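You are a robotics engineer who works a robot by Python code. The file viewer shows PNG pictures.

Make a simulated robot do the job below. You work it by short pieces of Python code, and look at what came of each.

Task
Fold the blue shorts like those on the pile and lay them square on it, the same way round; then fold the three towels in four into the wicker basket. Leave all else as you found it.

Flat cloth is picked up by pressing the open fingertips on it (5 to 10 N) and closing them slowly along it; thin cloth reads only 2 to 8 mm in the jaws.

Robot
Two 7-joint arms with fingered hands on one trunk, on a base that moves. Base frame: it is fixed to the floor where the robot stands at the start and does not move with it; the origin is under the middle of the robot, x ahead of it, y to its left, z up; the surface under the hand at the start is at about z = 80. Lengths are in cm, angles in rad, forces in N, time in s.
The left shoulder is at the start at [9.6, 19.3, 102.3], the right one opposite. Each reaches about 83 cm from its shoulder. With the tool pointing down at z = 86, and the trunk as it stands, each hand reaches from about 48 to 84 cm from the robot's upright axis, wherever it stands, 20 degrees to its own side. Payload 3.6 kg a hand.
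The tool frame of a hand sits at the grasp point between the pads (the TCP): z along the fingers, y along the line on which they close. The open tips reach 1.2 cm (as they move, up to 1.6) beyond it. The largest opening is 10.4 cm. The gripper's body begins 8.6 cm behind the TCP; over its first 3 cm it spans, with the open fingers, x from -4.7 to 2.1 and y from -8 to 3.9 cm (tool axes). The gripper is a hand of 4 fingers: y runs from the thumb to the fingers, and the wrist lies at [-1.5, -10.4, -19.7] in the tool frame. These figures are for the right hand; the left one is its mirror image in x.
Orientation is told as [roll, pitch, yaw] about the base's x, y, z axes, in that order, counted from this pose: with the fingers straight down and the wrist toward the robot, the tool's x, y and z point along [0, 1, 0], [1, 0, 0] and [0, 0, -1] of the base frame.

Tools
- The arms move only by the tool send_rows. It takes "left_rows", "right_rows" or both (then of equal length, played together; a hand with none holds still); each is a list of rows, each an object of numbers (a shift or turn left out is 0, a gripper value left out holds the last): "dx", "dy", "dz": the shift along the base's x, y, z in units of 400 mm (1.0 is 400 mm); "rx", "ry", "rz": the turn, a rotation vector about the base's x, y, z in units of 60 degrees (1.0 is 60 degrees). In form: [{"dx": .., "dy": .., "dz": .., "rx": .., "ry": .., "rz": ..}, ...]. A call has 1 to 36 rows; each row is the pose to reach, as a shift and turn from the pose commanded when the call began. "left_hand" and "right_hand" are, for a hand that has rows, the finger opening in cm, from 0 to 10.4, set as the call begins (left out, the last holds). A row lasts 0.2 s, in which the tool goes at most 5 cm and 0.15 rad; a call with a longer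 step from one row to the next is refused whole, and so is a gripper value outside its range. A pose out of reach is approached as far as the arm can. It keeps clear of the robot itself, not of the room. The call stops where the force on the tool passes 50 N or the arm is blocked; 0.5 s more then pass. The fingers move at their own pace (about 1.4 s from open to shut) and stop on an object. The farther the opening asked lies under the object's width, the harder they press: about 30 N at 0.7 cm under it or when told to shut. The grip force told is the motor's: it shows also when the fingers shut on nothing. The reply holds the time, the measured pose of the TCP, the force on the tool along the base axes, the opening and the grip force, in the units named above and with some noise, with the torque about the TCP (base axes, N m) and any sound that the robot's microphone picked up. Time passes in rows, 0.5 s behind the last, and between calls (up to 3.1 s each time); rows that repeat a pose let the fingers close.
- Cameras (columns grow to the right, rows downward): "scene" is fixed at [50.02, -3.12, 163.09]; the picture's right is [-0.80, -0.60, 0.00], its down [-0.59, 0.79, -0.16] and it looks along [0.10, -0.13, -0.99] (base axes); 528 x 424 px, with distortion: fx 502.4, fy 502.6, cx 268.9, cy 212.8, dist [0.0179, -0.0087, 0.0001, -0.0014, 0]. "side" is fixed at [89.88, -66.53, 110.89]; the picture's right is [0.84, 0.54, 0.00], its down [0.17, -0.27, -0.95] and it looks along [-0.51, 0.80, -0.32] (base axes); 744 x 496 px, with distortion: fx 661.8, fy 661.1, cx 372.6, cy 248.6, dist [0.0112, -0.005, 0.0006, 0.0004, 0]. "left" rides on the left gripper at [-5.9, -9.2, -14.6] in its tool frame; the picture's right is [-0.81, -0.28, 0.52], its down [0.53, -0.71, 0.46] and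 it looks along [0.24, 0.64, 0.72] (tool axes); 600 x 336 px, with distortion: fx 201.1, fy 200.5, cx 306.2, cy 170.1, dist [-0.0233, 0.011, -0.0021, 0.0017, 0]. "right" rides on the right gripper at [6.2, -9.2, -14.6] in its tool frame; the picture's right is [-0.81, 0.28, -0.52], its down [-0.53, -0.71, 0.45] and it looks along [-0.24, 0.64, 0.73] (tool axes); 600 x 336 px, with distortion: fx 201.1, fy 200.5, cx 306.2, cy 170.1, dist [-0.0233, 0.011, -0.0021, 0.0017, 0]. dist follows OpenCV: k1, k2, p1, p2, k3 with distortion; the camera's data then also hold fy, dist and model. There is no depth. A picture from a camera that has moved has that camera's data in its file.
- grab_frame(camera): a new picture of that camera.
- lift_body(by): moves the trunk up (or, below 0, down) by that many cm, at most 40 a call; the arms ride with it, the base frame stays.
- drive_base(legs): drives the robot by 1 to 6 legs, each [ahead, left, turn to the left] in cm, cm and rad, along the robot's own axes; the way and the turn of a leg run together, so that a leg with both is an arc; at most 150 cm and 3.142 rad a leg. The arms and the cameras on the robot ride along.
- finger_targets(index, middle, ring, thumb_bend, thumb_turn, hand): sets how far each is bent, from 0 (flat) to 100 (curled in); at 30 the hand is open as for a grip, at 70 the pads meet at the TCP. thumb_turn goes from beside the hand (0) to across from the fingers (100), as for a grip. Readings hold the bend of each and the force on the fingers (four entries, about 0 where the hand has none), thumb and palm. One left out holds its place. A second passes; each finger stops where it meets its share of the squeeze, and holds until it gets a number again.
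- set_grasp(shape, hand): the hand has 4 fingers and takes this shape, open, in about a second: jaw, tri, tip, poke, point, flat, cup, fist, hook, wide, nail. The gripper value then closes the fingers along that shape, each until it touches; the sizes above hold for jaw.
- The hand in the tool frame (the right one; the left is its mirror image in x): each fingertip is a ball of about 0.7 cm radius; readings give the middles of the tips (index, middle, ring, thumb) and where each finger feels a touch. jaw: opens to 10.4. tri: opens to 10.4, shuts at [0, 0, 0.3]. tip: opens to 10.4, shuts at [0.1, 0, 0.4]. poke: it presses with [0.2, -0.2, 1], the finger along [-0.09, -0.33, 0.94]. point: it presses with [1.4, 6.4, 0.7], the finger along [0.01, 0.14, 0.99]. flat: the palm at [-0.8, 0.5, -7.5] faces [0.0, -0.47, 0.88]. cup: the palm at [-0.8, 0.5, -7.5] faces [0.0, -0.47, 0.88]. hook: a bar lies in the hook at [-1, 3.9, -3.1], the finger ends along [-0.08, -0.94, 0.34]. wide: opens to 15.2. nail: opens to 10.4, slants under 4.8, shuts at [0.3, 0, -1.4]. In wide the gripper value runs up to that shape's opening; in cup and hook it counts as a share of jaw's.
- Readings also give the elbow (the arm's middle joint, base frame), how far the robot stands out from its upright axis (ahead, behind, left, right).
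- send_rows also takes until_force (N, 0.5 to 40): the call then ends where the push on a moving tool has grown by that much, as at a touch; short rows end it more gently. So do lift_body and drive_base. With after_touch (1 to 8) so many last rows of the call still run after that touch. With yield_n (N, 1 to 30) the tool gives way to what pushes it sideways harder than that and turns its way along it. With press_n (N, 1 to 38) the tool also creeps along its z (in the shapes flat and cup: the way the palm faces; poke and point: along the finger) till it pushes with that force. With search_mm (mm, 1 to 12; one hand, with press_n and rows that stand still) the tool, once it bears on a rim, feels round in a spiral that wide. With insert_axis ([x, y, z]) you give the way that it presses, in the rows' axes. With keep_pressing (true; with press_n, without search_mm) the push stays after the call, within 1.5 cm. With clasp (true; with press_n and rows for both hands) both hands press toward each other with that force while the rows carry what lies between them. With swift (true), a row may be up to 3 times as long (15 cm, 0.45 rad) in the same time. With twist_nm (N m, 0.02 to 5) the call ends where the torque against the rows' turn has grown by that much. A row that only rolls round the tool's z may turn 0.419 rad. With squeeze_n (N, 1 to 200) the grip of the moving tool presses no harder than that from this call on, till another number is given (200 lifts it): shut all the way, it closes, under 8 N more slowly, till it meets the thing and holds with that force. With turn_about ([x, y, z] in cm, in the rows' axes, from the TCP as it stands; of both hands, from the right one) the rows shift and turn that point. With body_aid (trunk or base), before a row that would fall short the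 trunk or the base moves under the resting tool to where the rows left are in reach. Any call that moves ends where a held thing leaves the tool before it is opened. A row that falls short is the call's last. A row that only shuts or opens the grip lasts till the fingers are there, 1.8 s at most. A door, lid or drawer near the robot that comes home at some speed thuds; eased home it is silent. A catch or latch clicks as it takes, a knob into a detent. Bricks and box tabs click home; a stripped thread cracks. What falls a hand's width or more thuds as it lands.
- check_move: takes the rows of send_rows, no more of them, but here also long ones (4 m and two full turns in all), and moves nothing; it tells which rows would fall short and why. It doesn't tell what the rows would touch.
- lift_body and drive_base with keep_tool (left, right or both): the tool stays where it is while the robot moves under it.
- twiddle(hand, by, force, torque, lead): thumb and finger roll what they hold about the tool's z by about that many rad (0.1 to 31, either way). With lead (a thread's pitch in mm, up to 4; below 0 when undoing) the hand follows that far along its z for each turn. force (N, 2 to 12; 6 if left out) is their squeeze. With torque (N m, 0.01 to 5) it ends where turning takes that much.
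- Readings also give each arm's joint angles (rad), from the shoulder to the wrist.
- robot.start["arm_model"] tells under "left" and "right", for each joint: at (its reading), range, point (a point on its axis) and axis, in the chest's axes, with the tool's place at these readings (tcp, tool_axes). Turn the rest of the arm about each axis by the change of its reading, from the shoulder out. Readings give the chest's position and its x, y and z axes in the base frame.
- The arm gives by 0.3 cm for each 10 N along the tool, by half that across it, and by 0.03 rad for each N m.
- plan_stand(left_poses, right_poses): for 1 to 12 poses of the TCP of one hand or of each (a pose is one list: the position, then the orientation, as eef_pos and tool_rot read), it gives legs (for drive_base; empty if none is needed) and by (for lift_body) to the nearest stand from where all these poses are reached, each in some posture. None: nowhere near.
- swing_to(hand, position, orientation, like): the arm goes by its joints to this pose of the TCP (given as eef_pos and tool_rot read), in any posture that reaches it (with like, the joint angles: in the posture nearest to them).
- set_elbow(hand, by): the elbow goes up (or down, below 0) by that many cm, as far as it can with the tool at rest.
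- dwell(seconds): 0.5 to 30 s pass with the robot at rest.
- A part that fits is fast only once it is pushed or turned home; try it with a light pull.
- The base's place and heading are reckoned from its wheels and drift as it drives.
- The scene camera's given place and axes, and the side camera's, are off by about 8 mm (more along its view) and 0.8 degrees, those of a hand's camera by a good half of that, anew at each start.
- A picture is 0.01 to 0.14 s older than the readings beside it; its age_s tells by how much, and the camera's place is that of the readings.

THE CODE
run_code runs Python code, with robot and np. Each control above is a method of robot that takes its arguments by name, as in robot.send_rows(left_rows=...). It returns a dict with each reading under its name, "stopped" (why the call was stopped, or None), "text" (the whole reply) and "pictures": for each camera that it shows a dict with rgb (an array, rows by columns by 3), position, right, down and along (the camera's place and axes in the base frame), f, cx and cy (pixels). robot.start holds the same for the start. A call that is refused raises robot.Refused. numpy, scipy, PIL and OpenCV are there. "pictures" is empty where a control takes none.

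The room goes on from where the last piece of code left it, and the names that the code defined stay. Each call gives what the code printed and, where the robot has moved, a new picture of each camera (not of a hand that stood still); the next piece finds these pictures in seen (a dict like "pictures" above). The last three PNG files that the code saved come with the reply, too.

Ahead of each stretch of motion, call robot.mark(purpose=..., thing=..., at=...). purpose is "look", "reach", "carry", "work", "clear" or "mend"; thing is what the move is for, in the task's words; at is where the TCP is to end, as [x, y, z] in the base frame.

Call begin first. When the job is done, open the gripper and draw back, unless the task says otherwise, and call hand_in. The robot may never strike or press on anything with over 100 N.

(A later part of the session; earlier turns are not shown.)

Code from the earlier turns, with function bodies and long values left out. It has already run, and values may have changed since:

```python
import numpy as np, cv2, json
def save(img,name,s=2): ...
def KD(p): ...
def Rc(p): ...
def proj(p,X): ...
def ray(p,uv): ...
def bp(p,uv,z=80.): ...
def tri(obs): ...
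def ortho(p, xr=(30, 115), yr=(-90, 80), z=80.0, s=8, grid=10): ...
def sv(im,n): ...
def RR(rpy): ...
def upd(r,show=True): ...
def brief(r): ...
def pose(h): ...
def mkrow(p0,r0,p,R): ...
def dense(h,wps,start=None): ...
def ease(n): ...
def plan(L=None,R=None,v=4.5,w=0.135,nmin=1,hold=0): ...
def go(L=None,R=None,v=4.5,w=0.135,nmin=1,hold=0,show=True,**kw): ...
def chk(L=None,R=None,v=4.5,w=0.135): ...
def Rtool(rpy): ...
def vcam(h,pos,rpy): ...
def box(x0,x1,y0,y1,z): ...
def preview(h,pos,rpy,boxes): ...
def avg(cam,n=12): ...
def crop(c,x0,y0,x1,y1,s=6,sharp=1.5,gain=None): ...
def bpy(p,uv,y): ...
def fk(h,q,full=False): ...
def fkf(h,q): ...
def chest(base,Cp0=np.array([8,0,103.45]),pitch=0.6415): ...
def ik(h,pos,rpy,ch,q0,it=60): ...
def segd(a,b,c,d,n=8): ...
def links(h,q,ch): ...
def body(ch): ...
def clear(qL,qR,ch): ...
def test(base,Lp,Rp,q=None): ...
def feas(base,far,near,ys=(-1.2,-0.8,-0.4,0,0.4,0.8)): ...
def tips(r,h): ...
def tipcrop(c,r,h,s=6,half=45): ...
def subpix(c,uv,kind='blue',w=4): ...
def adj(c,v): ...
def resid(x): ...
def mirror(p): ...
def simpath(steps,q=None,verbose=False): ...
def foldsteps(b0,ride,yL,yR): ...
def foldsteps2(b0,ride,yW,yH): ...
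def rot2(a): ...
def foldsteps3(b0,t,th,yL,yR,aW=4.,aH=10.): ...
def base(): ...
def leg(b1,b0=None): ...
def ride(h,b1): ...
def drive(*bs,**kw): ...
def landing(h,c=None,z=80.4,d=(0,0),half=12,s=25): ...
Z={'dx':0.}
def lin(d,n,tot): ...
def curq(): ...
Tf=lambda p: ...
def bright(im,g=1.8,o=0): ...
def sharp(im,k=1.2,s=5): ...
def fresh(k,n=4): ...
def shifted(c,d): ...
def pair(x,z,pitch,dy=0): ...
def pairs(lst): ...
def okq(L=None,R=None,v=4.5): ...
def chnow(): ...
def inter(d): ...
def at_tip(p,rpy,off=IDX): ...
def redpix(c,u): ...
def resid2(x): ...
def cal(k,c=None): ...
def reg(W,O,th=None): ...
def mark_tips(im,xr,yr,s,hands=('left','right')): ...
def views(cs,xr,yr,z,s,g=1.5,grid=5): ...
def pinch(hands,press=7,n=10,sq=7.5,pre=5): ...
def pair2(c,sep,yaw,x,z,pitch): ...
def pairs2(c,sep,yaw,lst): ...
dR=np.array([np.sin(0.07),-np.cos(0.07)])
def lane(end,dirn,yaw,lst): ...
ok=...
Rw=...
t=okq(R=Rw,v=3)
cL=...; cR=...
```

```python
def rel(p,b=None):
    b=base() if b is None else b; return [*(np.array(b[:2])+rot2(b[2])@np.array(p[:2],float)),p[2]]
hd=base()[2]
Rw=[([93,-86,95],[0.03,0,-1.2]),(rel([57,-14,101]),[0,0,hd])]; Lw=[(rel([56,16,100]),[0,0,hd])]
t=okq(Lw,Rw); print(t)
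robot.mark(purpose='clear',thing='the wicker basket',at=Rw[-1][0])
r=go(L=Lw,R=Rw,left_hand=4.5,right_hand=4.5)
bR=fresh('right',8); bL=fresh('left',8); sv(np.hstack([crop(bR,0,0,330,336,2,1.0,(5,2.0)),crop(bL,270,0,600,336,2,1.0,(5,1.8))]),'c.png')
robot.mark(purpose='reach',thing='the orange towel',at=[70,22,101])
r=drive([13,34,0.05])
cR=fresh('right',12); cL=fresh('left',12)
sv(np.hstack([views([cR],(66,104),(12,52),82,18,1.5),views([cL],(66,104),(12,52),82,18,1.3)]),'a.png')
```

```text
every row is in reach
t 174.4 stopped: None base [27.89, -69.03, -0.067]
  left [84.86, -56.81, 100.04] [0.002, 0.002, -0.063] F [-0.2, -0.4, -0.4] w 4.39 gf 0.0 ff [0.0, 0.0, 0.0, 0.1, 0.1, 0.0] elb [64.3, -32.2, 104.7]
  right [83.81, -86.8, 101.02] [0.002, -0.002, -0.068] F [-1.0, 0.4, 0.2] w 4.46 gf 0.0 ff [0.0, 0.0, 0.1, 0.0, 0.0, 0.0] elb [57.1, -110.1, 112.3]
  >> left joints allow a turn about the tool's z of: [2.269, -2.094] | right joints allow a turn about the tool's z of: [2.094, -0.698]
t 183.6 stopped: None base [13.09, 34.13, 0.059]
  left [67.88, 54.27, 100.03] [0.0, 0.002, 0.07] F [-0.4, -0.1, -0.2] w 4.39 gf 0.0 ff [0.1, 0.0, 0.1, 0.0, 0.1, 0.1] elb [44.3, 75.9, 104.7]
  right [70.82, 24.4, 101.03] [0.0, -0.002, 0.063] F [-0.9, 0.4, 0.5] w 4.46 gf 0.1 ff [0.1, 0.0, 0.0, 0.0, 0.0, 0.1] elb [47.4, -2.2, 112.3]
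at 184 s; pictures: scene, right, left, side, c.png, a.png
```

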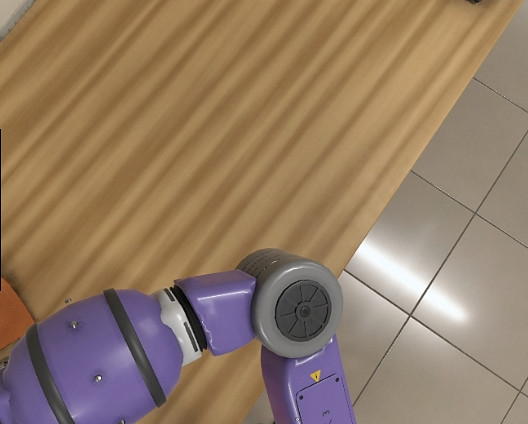

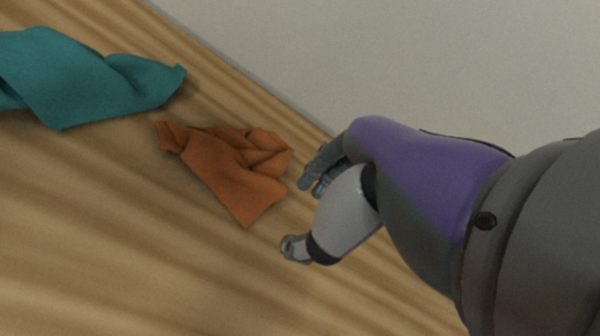

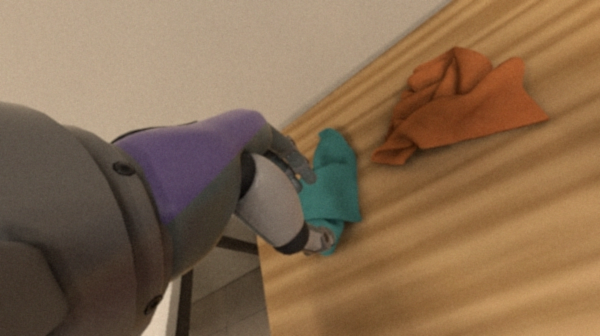

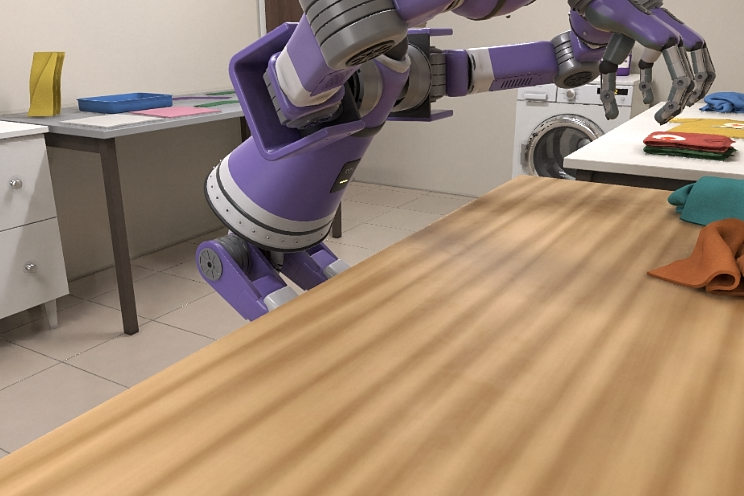

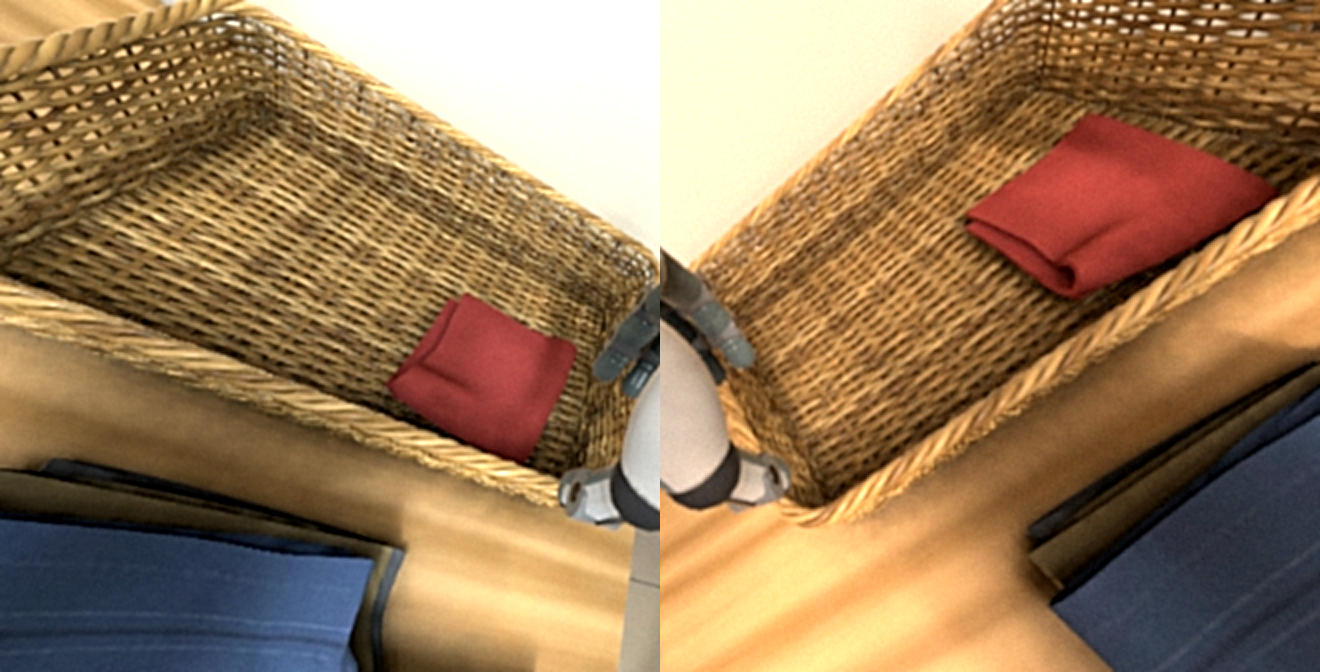

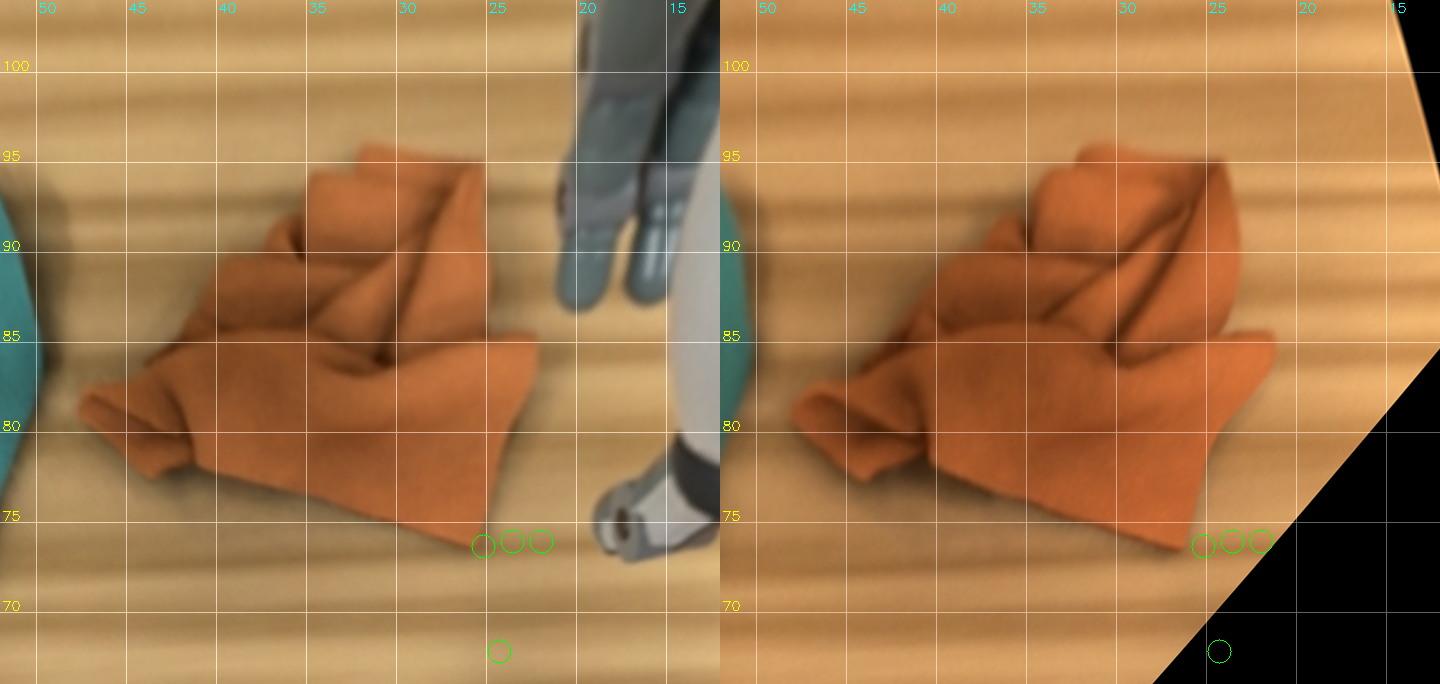

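```python
cR=fresh('right',24); cL=fresh('left',24); sd=fresh('side',8)
sv(crop(cR,145,105,305,235,8,1.3,(10,2.2)),'a.png')
sv(crop(cL,365,35,560,175,7,1.3,(10,1.9)),'b.png')
sv(crop(sd,640,165,744,305,8,1.0,(0,1.7)),'c.png')
A=tri([(cR,[246.5,228]),(cL,[550,119])]); print(A)
```

```text
(array([74.31380321, 25.09180944, 80.10915424]), [array([-0.4,  0.8]), array([-1.1, -0.8])])
at 184 s; pictures: a.png, b.png, c.png
```

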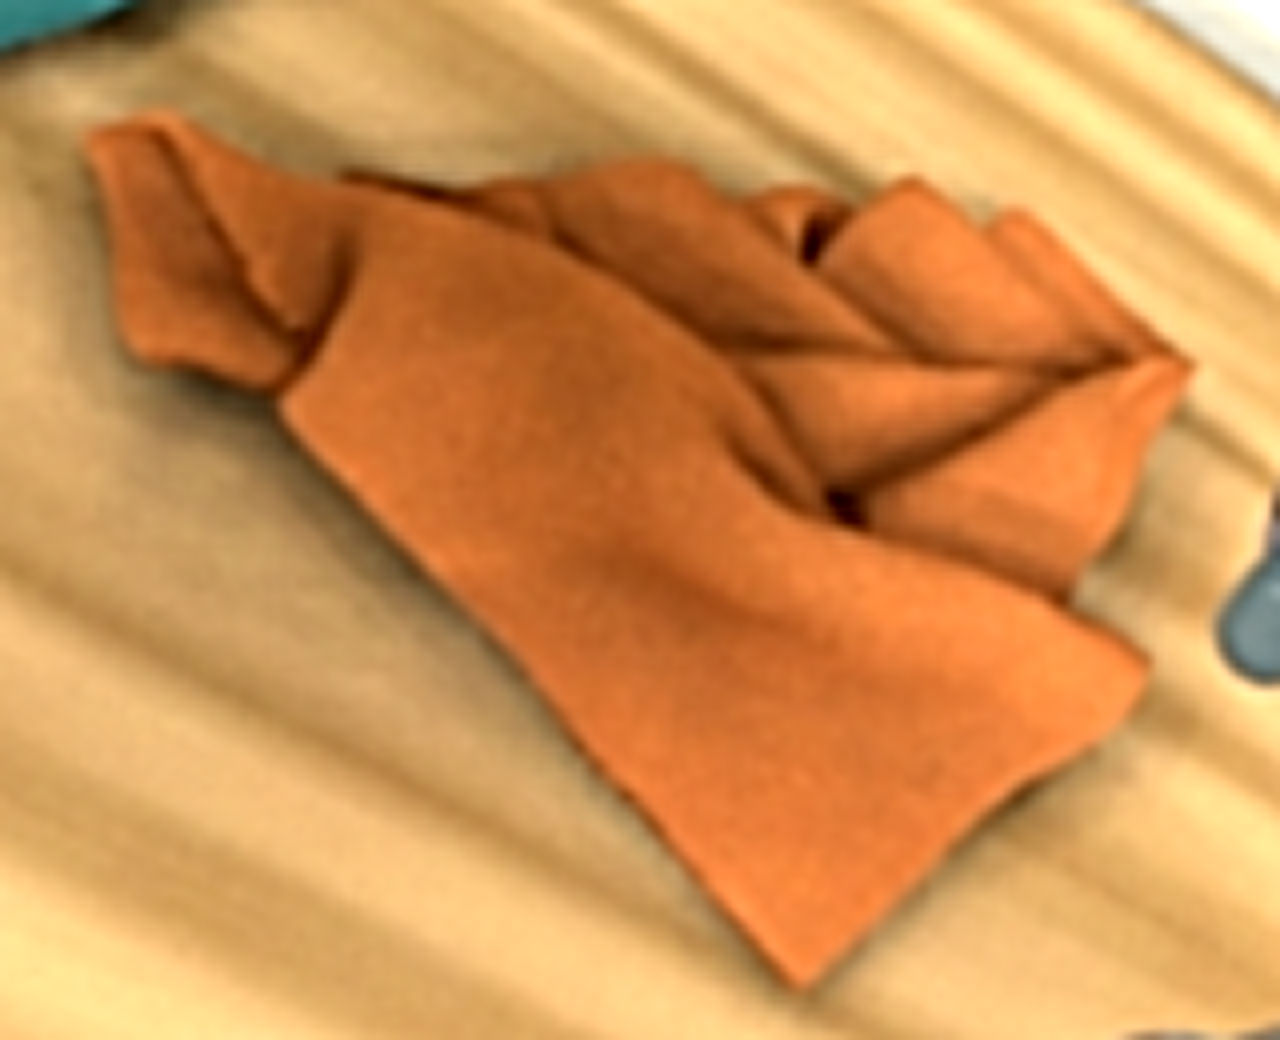

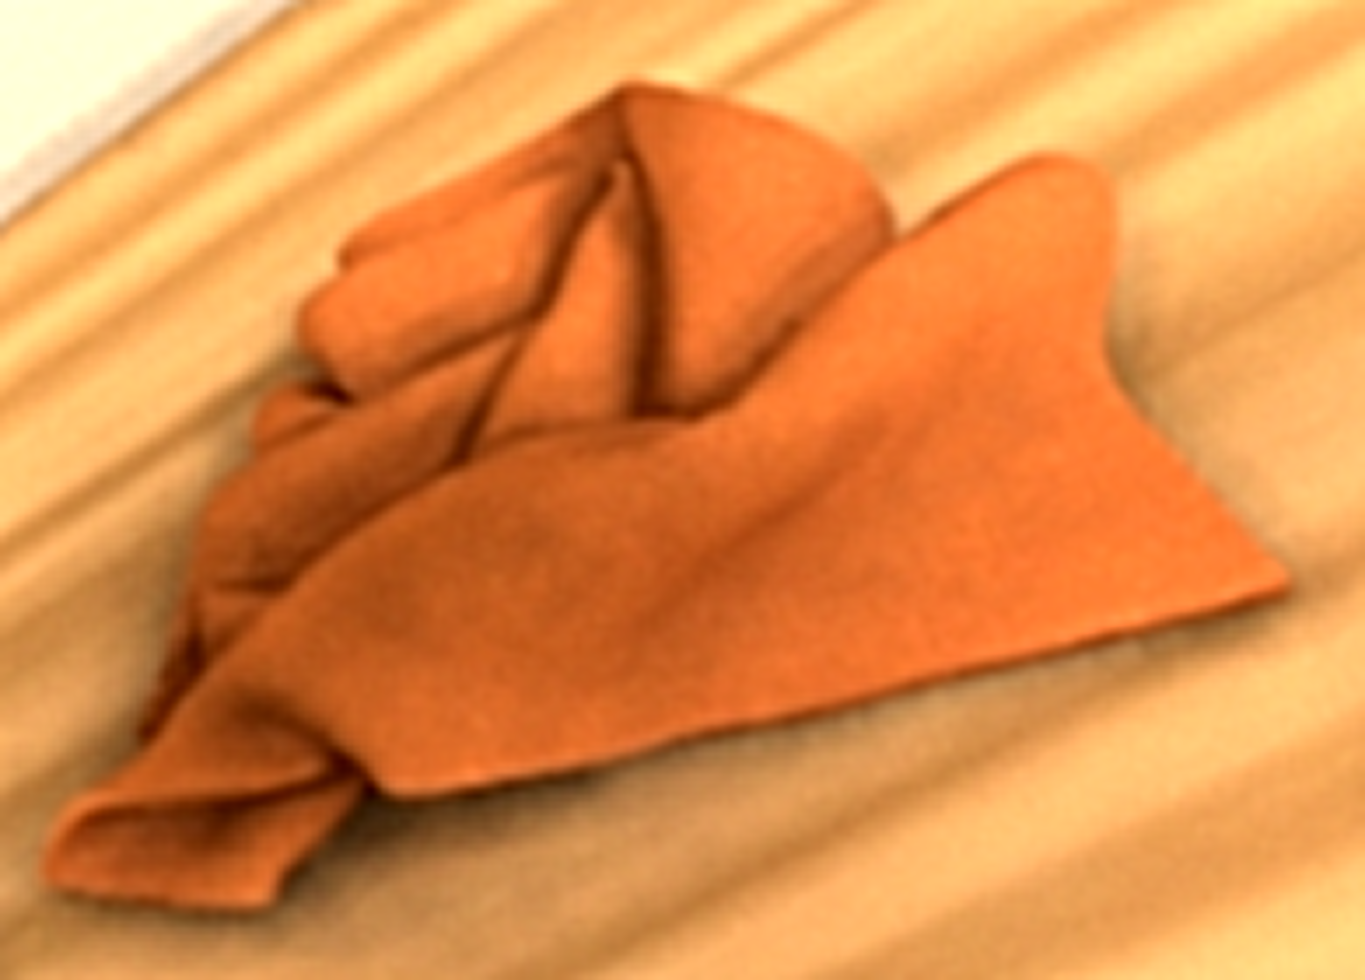

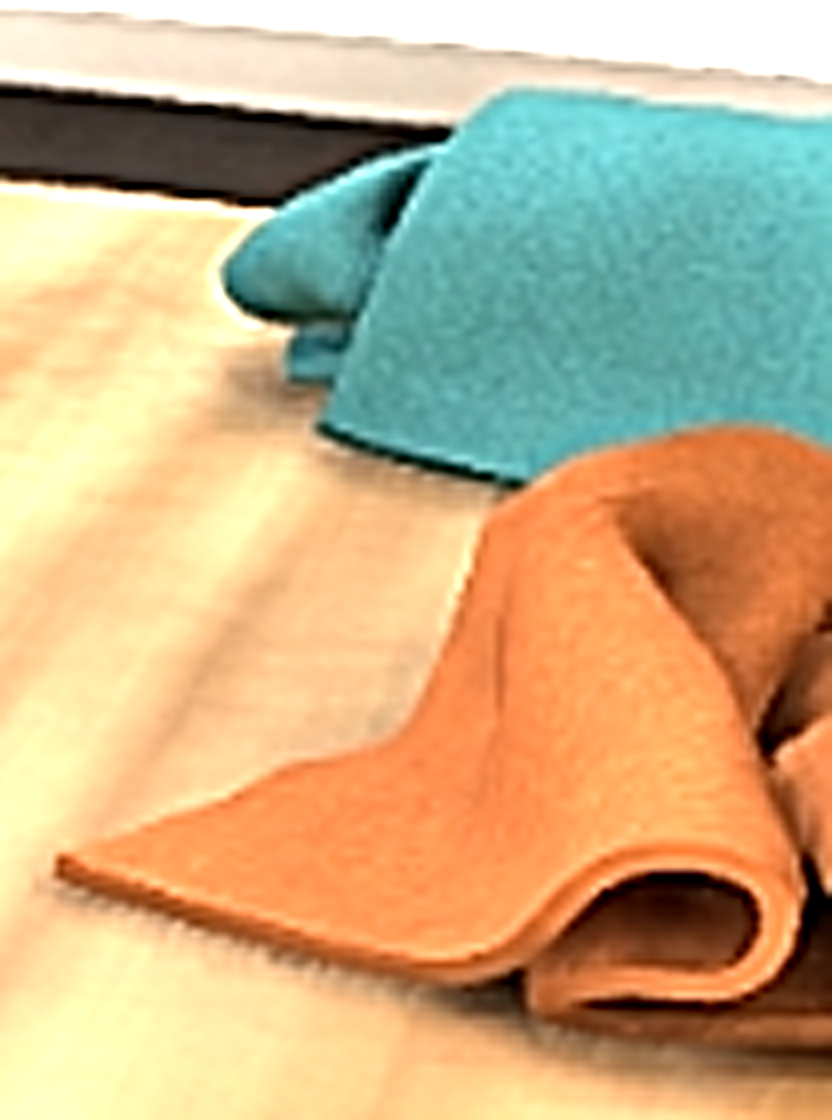

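```python
print('B',tri([(cR,[145+130/8,105+352/8]),(cL,[365+275/7,35+903/7])]))
print('loop',tri([(cR,[145+90/8,105+138/8]),(cL,[365+48/7,35+875/7])]))
print('pleat',tri([(cR,[145+280/8,105+405/8]),(cL,[365+385/7,35+793/7])]))
print('far tip',tri([(cR,[145+1190/8,105+367/8]),(cL,[365+630/7,35+88/7])]))
gA=np.array([77.9,26.6])
Rw=[([75.5,26,88],[0,0,-0.15]),([*gA,82.4],[0,0,-0.2])]
print(okq(R=Rw))
robot.mark(purpose='reach',thing='the orange towel, free corner',at=[*gA,81.6])
r=go(R=Rw,v=3.8,right_hand=4)
cR=fresh('right',4); sv(views([cR],(68,90),(16,38),80.5,25,1.7),'a.png')
```

```text
B (array([77.50874919, 43.76551254, 81.50857681]), [array([-0.4,  0.6]), array([-0.5, -0.6])])
loop (array([81.45586127, 47.98722205, 81.13077799]), [array([ 0.1, -0.1]), array([0.1, 0.1])])
pleat (array([77.77167101, 40.63964105, 82.97601583]), [array([ 0.1, -0.2]), array([0.2, 0.2])])
far tip (array([93.12329424, 25.33457085, 83.53608234]), [array([-0.2,  0.5]), array([-0.4, -0.5])])
every row is in reach
t 185.5 stopped: None base [13.1, 34.12, 0.059]
  left [67.91, 54.18, 100.04] [0.002, 0.0, 0.07] F [-0.6, -0.2, -0.2] w 4.39 gf 0.1 ff [0.1, 0.0, 0.0, 0.1, 0.0, 0.0] elb [44.3, 75.81, 104.6]
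  right [77.92, 26.54, 82.43] [0.002, 0.005, -0.199] F [-0.9, 0.0, 0.3] w 4.1 gf 0.0 ff [0.0, 0.0, 0.0, 0.1, 0.1, 0.0] elb [52.3, 2.6, 104.7]
  >> right joints allow a turn about the tool's z of: [1.745, -0.873]
at 185 s; pictures: scene, right, side, a.png
```

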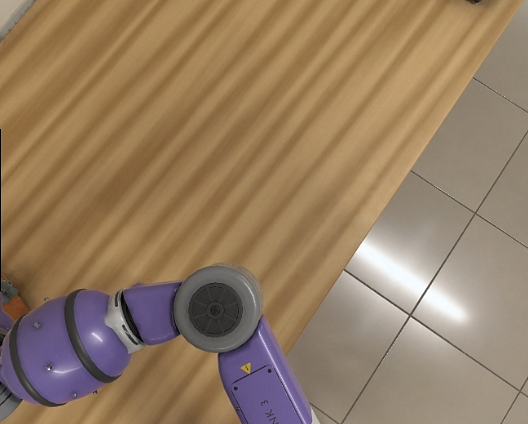

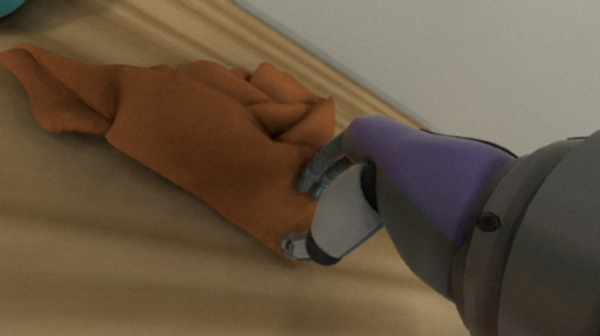

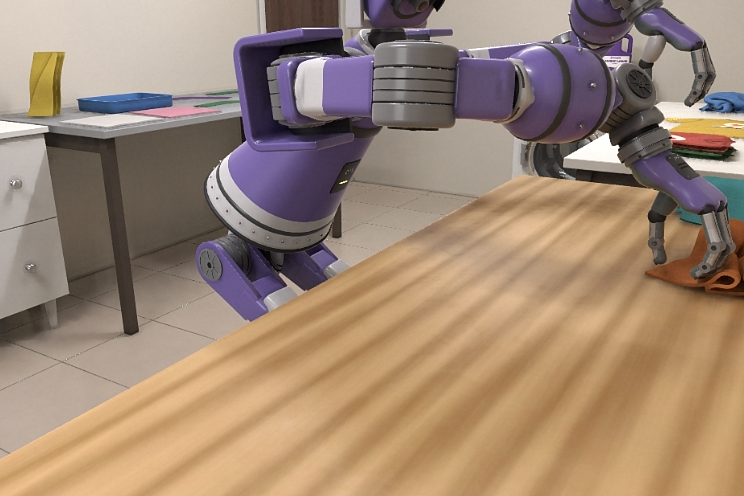

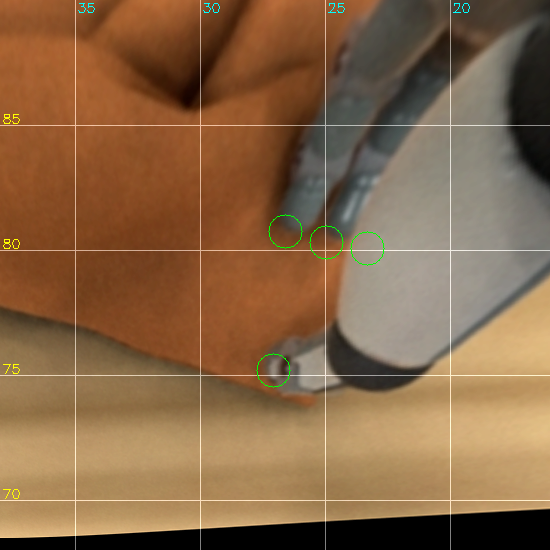

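```python
robot.mark(purpose='work',thing='lift the orange towel by a corner to open it',at=[68,16,112])
r=pinch(['right'],pre=4,n=8)
Rw=[([77,25.5,88],[0,0,-0.2]),([72,20,100],[0,-0.1,-0.1]),([69,17,104],[0,-0.15,0])]
print(okq(R=Rw))
r=go(R=Rw,v=3,squeeze_n=22,right_hand=0)
cL=fresh('left',8); sd=fresh('side',3)
sv(np.hstack([crop(cL,330,0,600,270,3,1.2,(10,1.9)),crop(sd,520,40,744,310,3,1.0,(0,1.6))]),'a.png')
```

```text
pressed [('right', [77.96, 26.54, 81.6], [-0.6, 0.2, 4.4])]
t 189.0 stopped: None base [13.1, 34.12, 0.059]
  left [67.83, 54.2, 100.06] [0.002, 0.0, 0.07] F [-0.6, -0.4, -0.3] w 4.39 gf 0.0 ff [0.0, 0.0, 0.0, 0.1, 0.0, 0.1] elb [44.3, 75.81, 104.6]
  right [77.9, 26.57, 81.53] [0.002, 0.0, -0.197] F [-2.0, 0.1, 7.4] w 0.0 gf 7.4 ff [0.1, 0.0, 0.1, 0.0, 0.0, 0.1] elb [52.3, 2.6, 104.2]
  >> right joints allow a turn about the tool's z of: [1.745, -0.873]
every row is in reach
t 191.7 stopped: None base [13.1, 34.12, 0.059]
  left [67.91, 54.19, 100.04] [0.0, 0.002, 0.07] F [-0.4, -0.5, -0.2] w 4.39 gf 0.1 ff [0.1, 0.1, 0.0, 0.0, 0.0, 0.0] elb [44.3, 75.81, 104.6]
  right [69.02, 16.9, 103.67] [0.0, -0.148, 0.002] F [-0.8, 0.6, -0.7] w 0.0 gf 22.0 ff [0.0, 0.0, 0.0, 0.1, 0.0, 0.1] elb [42.6, -7.9, 110.5]
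  >> right joints allow a turn about the tool's z of: [1.396, -0.698]
at 192 s; pictures: scene, right, side, a.png
```

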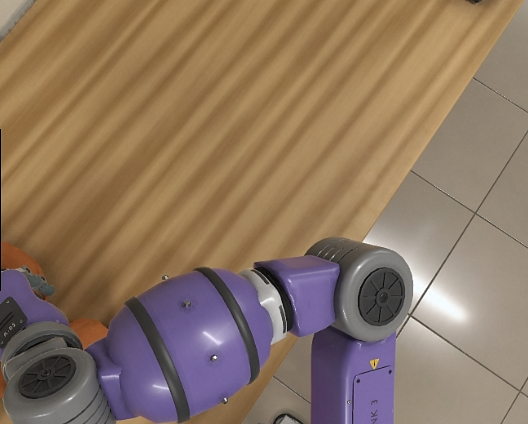

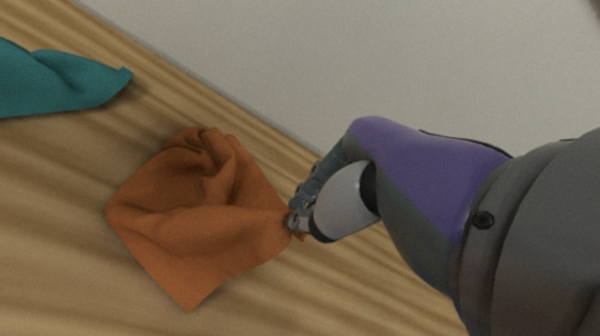

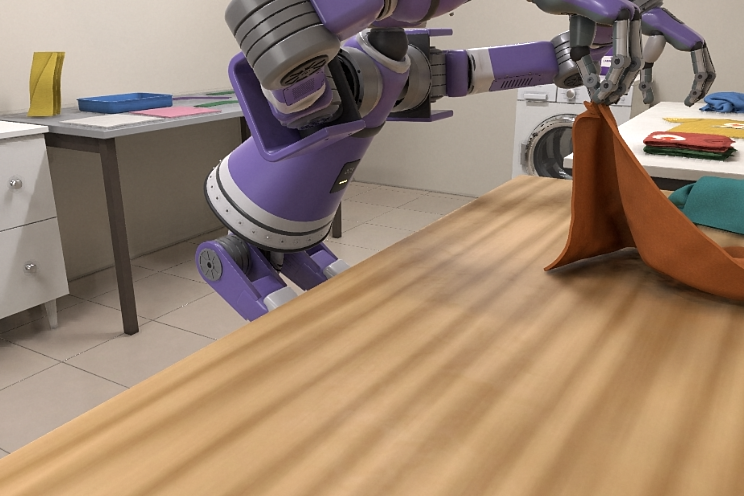

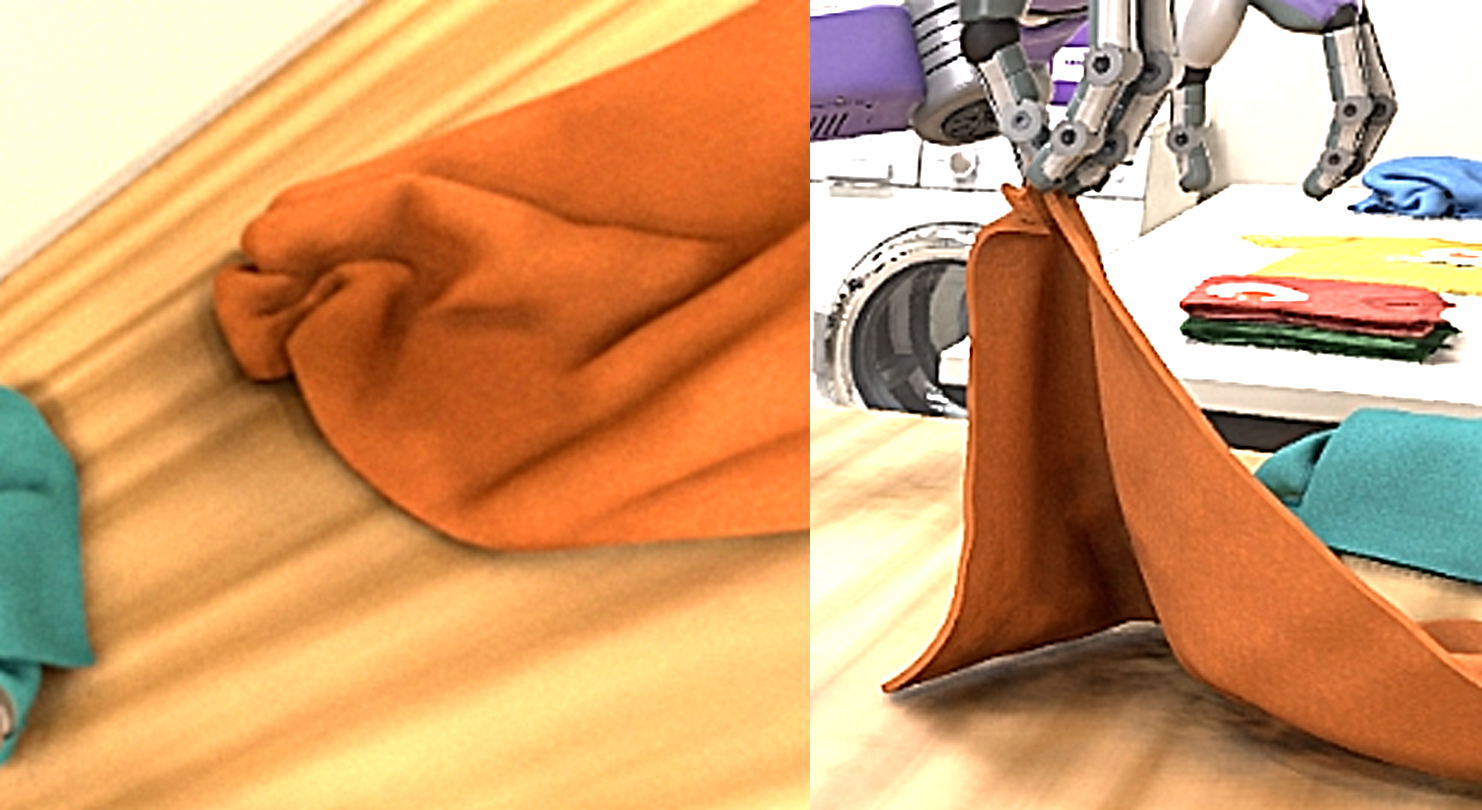

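```python
OD=reg([[76.2,21.7]],[[74.6,25.2]],th=0.05)
cR=fresh('right',6); sd=fresh('side',2)
print('B',tri([(cR,[188,311]),(sd,[545,269])]))
Rw=[([67.5,10,98],[0,-0.15,0]),([65.5,2,91],[0,-0.1,-0.05]),([64,-3,86],[0,-0.1,-0.1])]
Lw=[([66,40,99],[0,0,-0.1])]
t=okq(Lw,Rw,2.5); print(t)
robot.mark(purpose='work',thing='spread the orange towel: lay its short edge out',at=Rw[-1][0])
r=go(L=Lw,R=Rw,v=2.5,left_hand=4)
cR=fresh('right',6); cL=fresh('left',6); sd=fresh('side',3); sc=fresh('scene',3)
sv(np.hstack([views([cR],(50,100),(-12,40),80.6,14,1.6),views([cL],(50,100),(-12,40),80.6,14,1.4)]),'a.png')
```

```text
B (array([63.03655998, 19.24785893, 80.128772  ]), [array([ 0.6, -2.8]), array([-2.4, -0.1])])
every row is in reach
t 195.0 stopped: None base [13.1, 34.12, 0.059]
  left [66.01, 40.0, 98.98] [0.005, -0.002, -0.096] F [-0.5, -0.3, -0.4] w 4.07 gf 0.0 ff [0.0, 0.0, 0.0, 0.1, 0.0, 0.1] elb [49.5, 67.9, 106.5]
  right [63.94, -2.95, 85.98] [-0.002, -0.101, -0.101] F [-0.4, 0.4, -0.5] w 0.0 gf 22.2 ff [0.0, 0.0, 0.0, 0.0, 0.0, 0.0] elb [25.4, -15.39, 102.1]
  >> left joints allow a turn about the tool's z of: [2.443, -2.269] | right joints allow a turn about the tool's z of: [5.585, -0.349]
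at 195 s; pictures: scene, right, left, side, a.png
```

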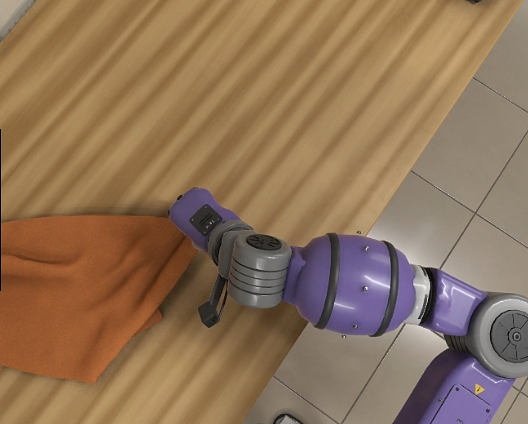

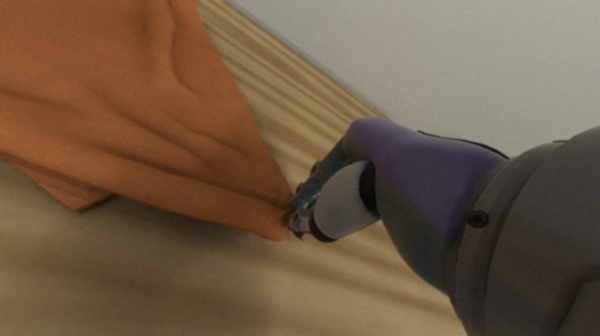

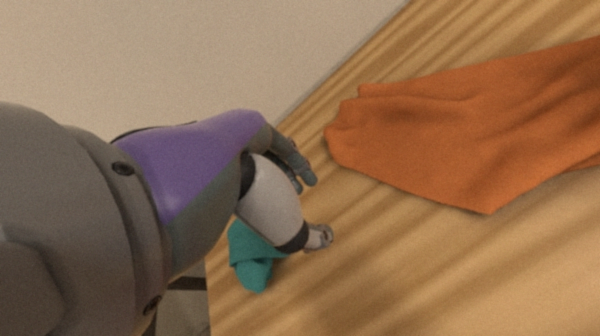

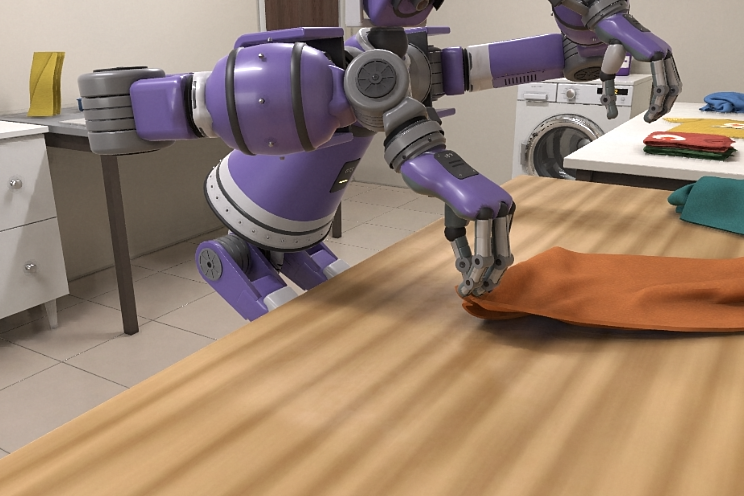

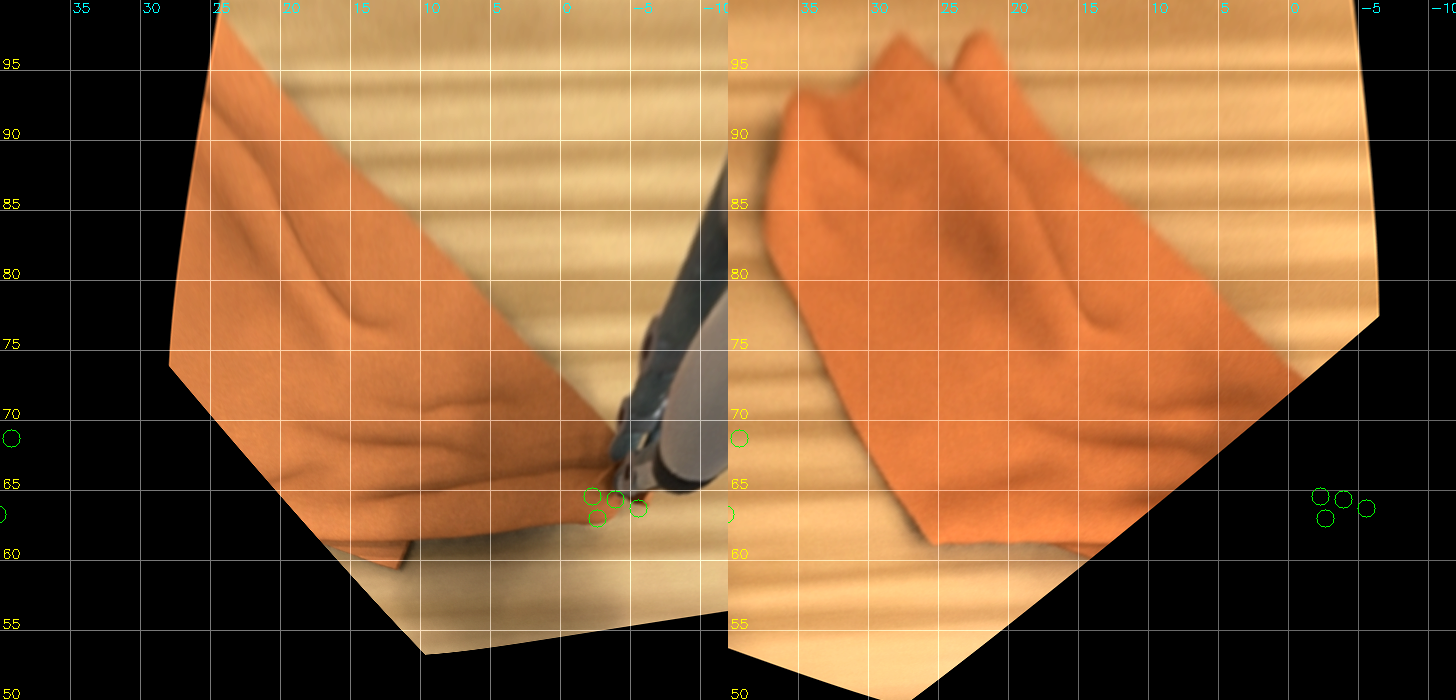

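```python
Rw=[([66.5,2,96],[0,-0.1,-0.05]),([72,4,101],[0,-0.15,0.0]),([79,2,95],[0,-0.15,0.05]),([82.5,-1,88],[0,-0.15,0.05])]
t=okq(R=Rw,v=2.5); print(t)
if t.startswith('every'):
    robot.mark(purpose='mend',thing='turn the second corner of the orange towel face up',at=Rw[-1][0])
    r=go(R=Rw,v=2.5)
    cR=fresh('right',6); cL=fresh('left',6); sd=fresh('side',3); sc=fresh('scene',3)
    sv(np.hstack([views([sc],(50,100),(-12,40),80.6,14,1.4),views([cL],(50,100),(-12,40),80.6,14,1.4)]),'a.png')
```

```text
every row is in reach
t 199.4 stopped: None base [13.1, 34.12, 0.059]
  left [66.02, 39.99, 98.99] [0.005, -0.002, -0.096] F [-0.5, -0.4, -0.2] w 4.07 gf 0.0 ff [0.0, 0.1, 0.1, 0.0, 0.0, 0.1] elb [49.5, 67.9, 106.5]
  right [82.55, -1.08, 87.95] [-0.002, -0.147, 0.049] F [-1.0, 0.7, -0.2] w 0.0 gf 22.0 ff [0.0, 0.0, 0.0, 0.1, 0.0, 0.1] elb [41.5, -10.1, 103.0]
  >> right joints allow a turn about the tool's z of: [2.094, 0.0]
at 199 s; pictures: scene, right, side, a.png
```

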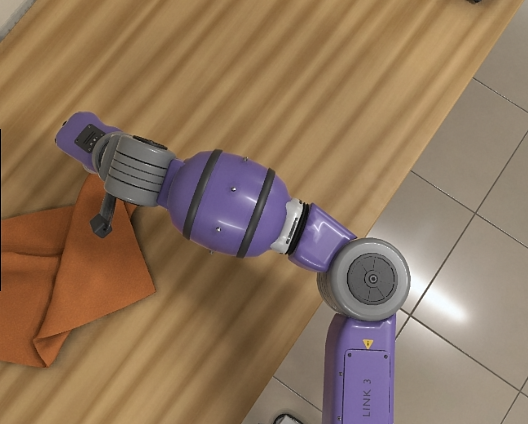

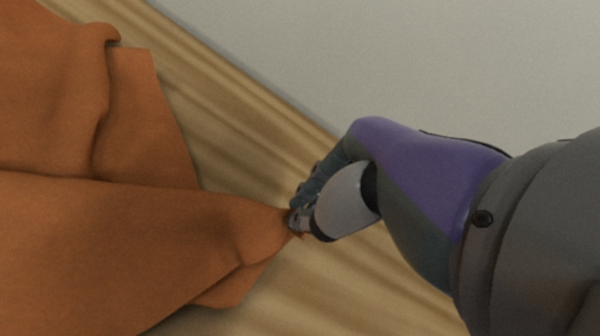

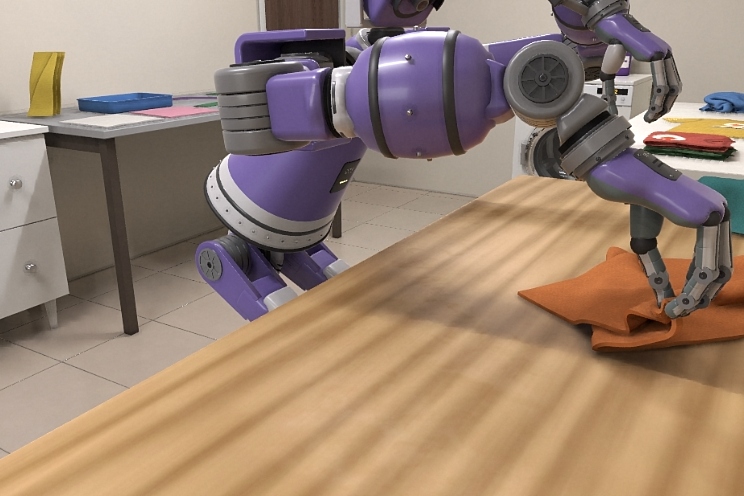

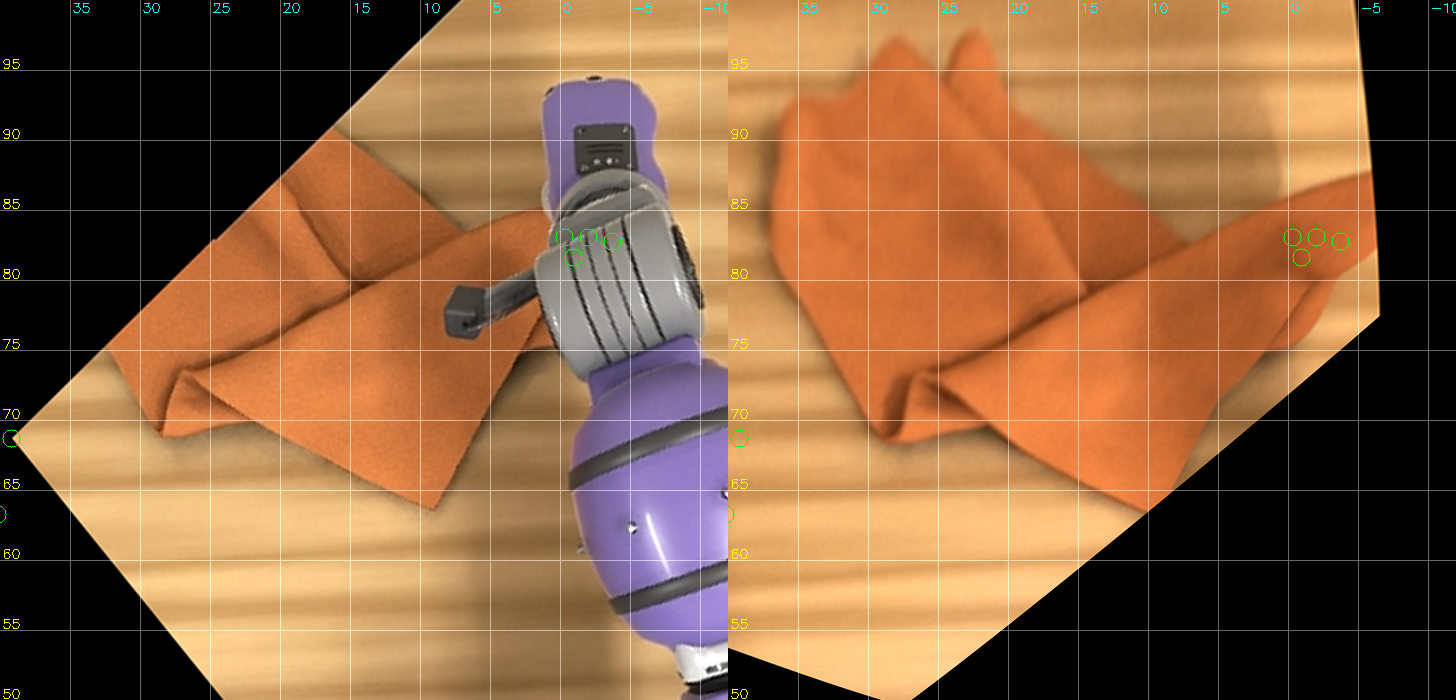

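```python
cR=fresh('right',16); cL=fresh('left',16)
sv(np.hstack([crop(cR,0,0,220,200,3,1.2,(10,2.0)),crop(cL,310,50,530,250,3,1.2,(10,1.8))]),'a.png')
print('D?',bp(cR,[[150,48]],80.5).round(1),'B',bp(sc,subpix(sc,(156.5,292.5),'red'),80.4).round(1),bp(cL,[[597,163]],80.4).round(1))
gB=np.array([67.05,10.6])
for b in ([12,18,0.05],[10,12,0.05],[12,12,0.2],[10,8,0.2]):
    print(b,simpath([(b,[66,20,95,0,0,0.1],[82.5,-1,88,0,-0.15,0.05]),(b,[*gB,82,0,0,0.2],[82.5,-1,88,0,-0.15,0.05])],curq()),simpath([(b,[66,20,95,0,0,0.1],[81,-5,87,0,-0.15,0.3]),(b,[*gB,82,0,0,0.0],[81,-5,87,0,-0.15,0.3])],curq()))
```

```text
D? [[98.4 26.4 80.5]] B [[63.6  9.  80.4]] [[60.4 14.  80.4]]
[12, 18, 0.05] (np.float64(0.0), np.float64(4.7), np.float64(99.4)) (np.float64(0.0), np.float64(8.0), np.float64(99.1))
[10, 12, 0.05] (np.float64(0.0), np.float64(4.7), np.float64(98.7)) (np.float64(0.0), np.float64(8.1), np.float64(98.3))
[12, 12, 0.2] (np.float64(0.0), np.float64(4.7), np.float64(99.2)) (np.float64(0.0), np.float64(8.1), np.float64(98.8))
[10, 8, 0.2] (np.float64(0.0), np.float64(4.7), np.float64(98.7)) (np.float64(0.0), np.float64(8.1), np.float64(98.2))
at 199 s; pictures: a.png
```

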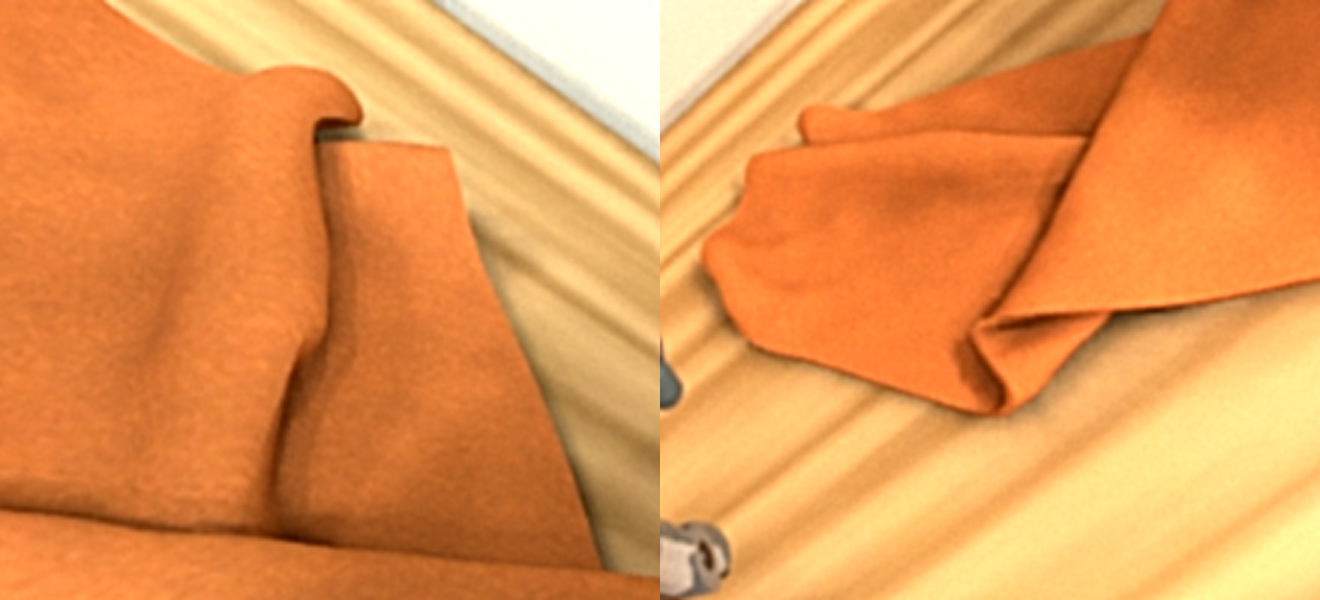

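```python
robot.mark(purpose='reach',thing='the orange towel, second corner',at=[*gB,81.6])
r=drive([11,15,0.08],keep_tool='right')
cL=fresh('left',6); sc=fresh('scene',2)
sv(np.hstack([views([cL],(55,85),(-5,25),80.5,20,1.4)]),'a.png')
```

```text
t 204.0 stopped: None base [11.14, 15.18, 0.086]
  left [63.76, 22.15, 98.96] [0.005, -0.002, -0.072] F [-0.4, 0.0, -0.2] w 4.07 gf 0.0 ff [0.0, 0.0, 0.1, 0.0, 0.1, 0.0] elb [46.5, 49.7, 106.6]
  right [82.55, -0.76, 87.93] [0.0, -0.148, 0.047] F [-1.1, 0.9, -0.1] w 0.0 gf 22.1 ff [0.0, 0.1, 0.0, 0.1, 0.1, 0.1] elb [47.4, -21.7, 104.1]
at 204 s; pictures: scene, right, left, side, a.png
```

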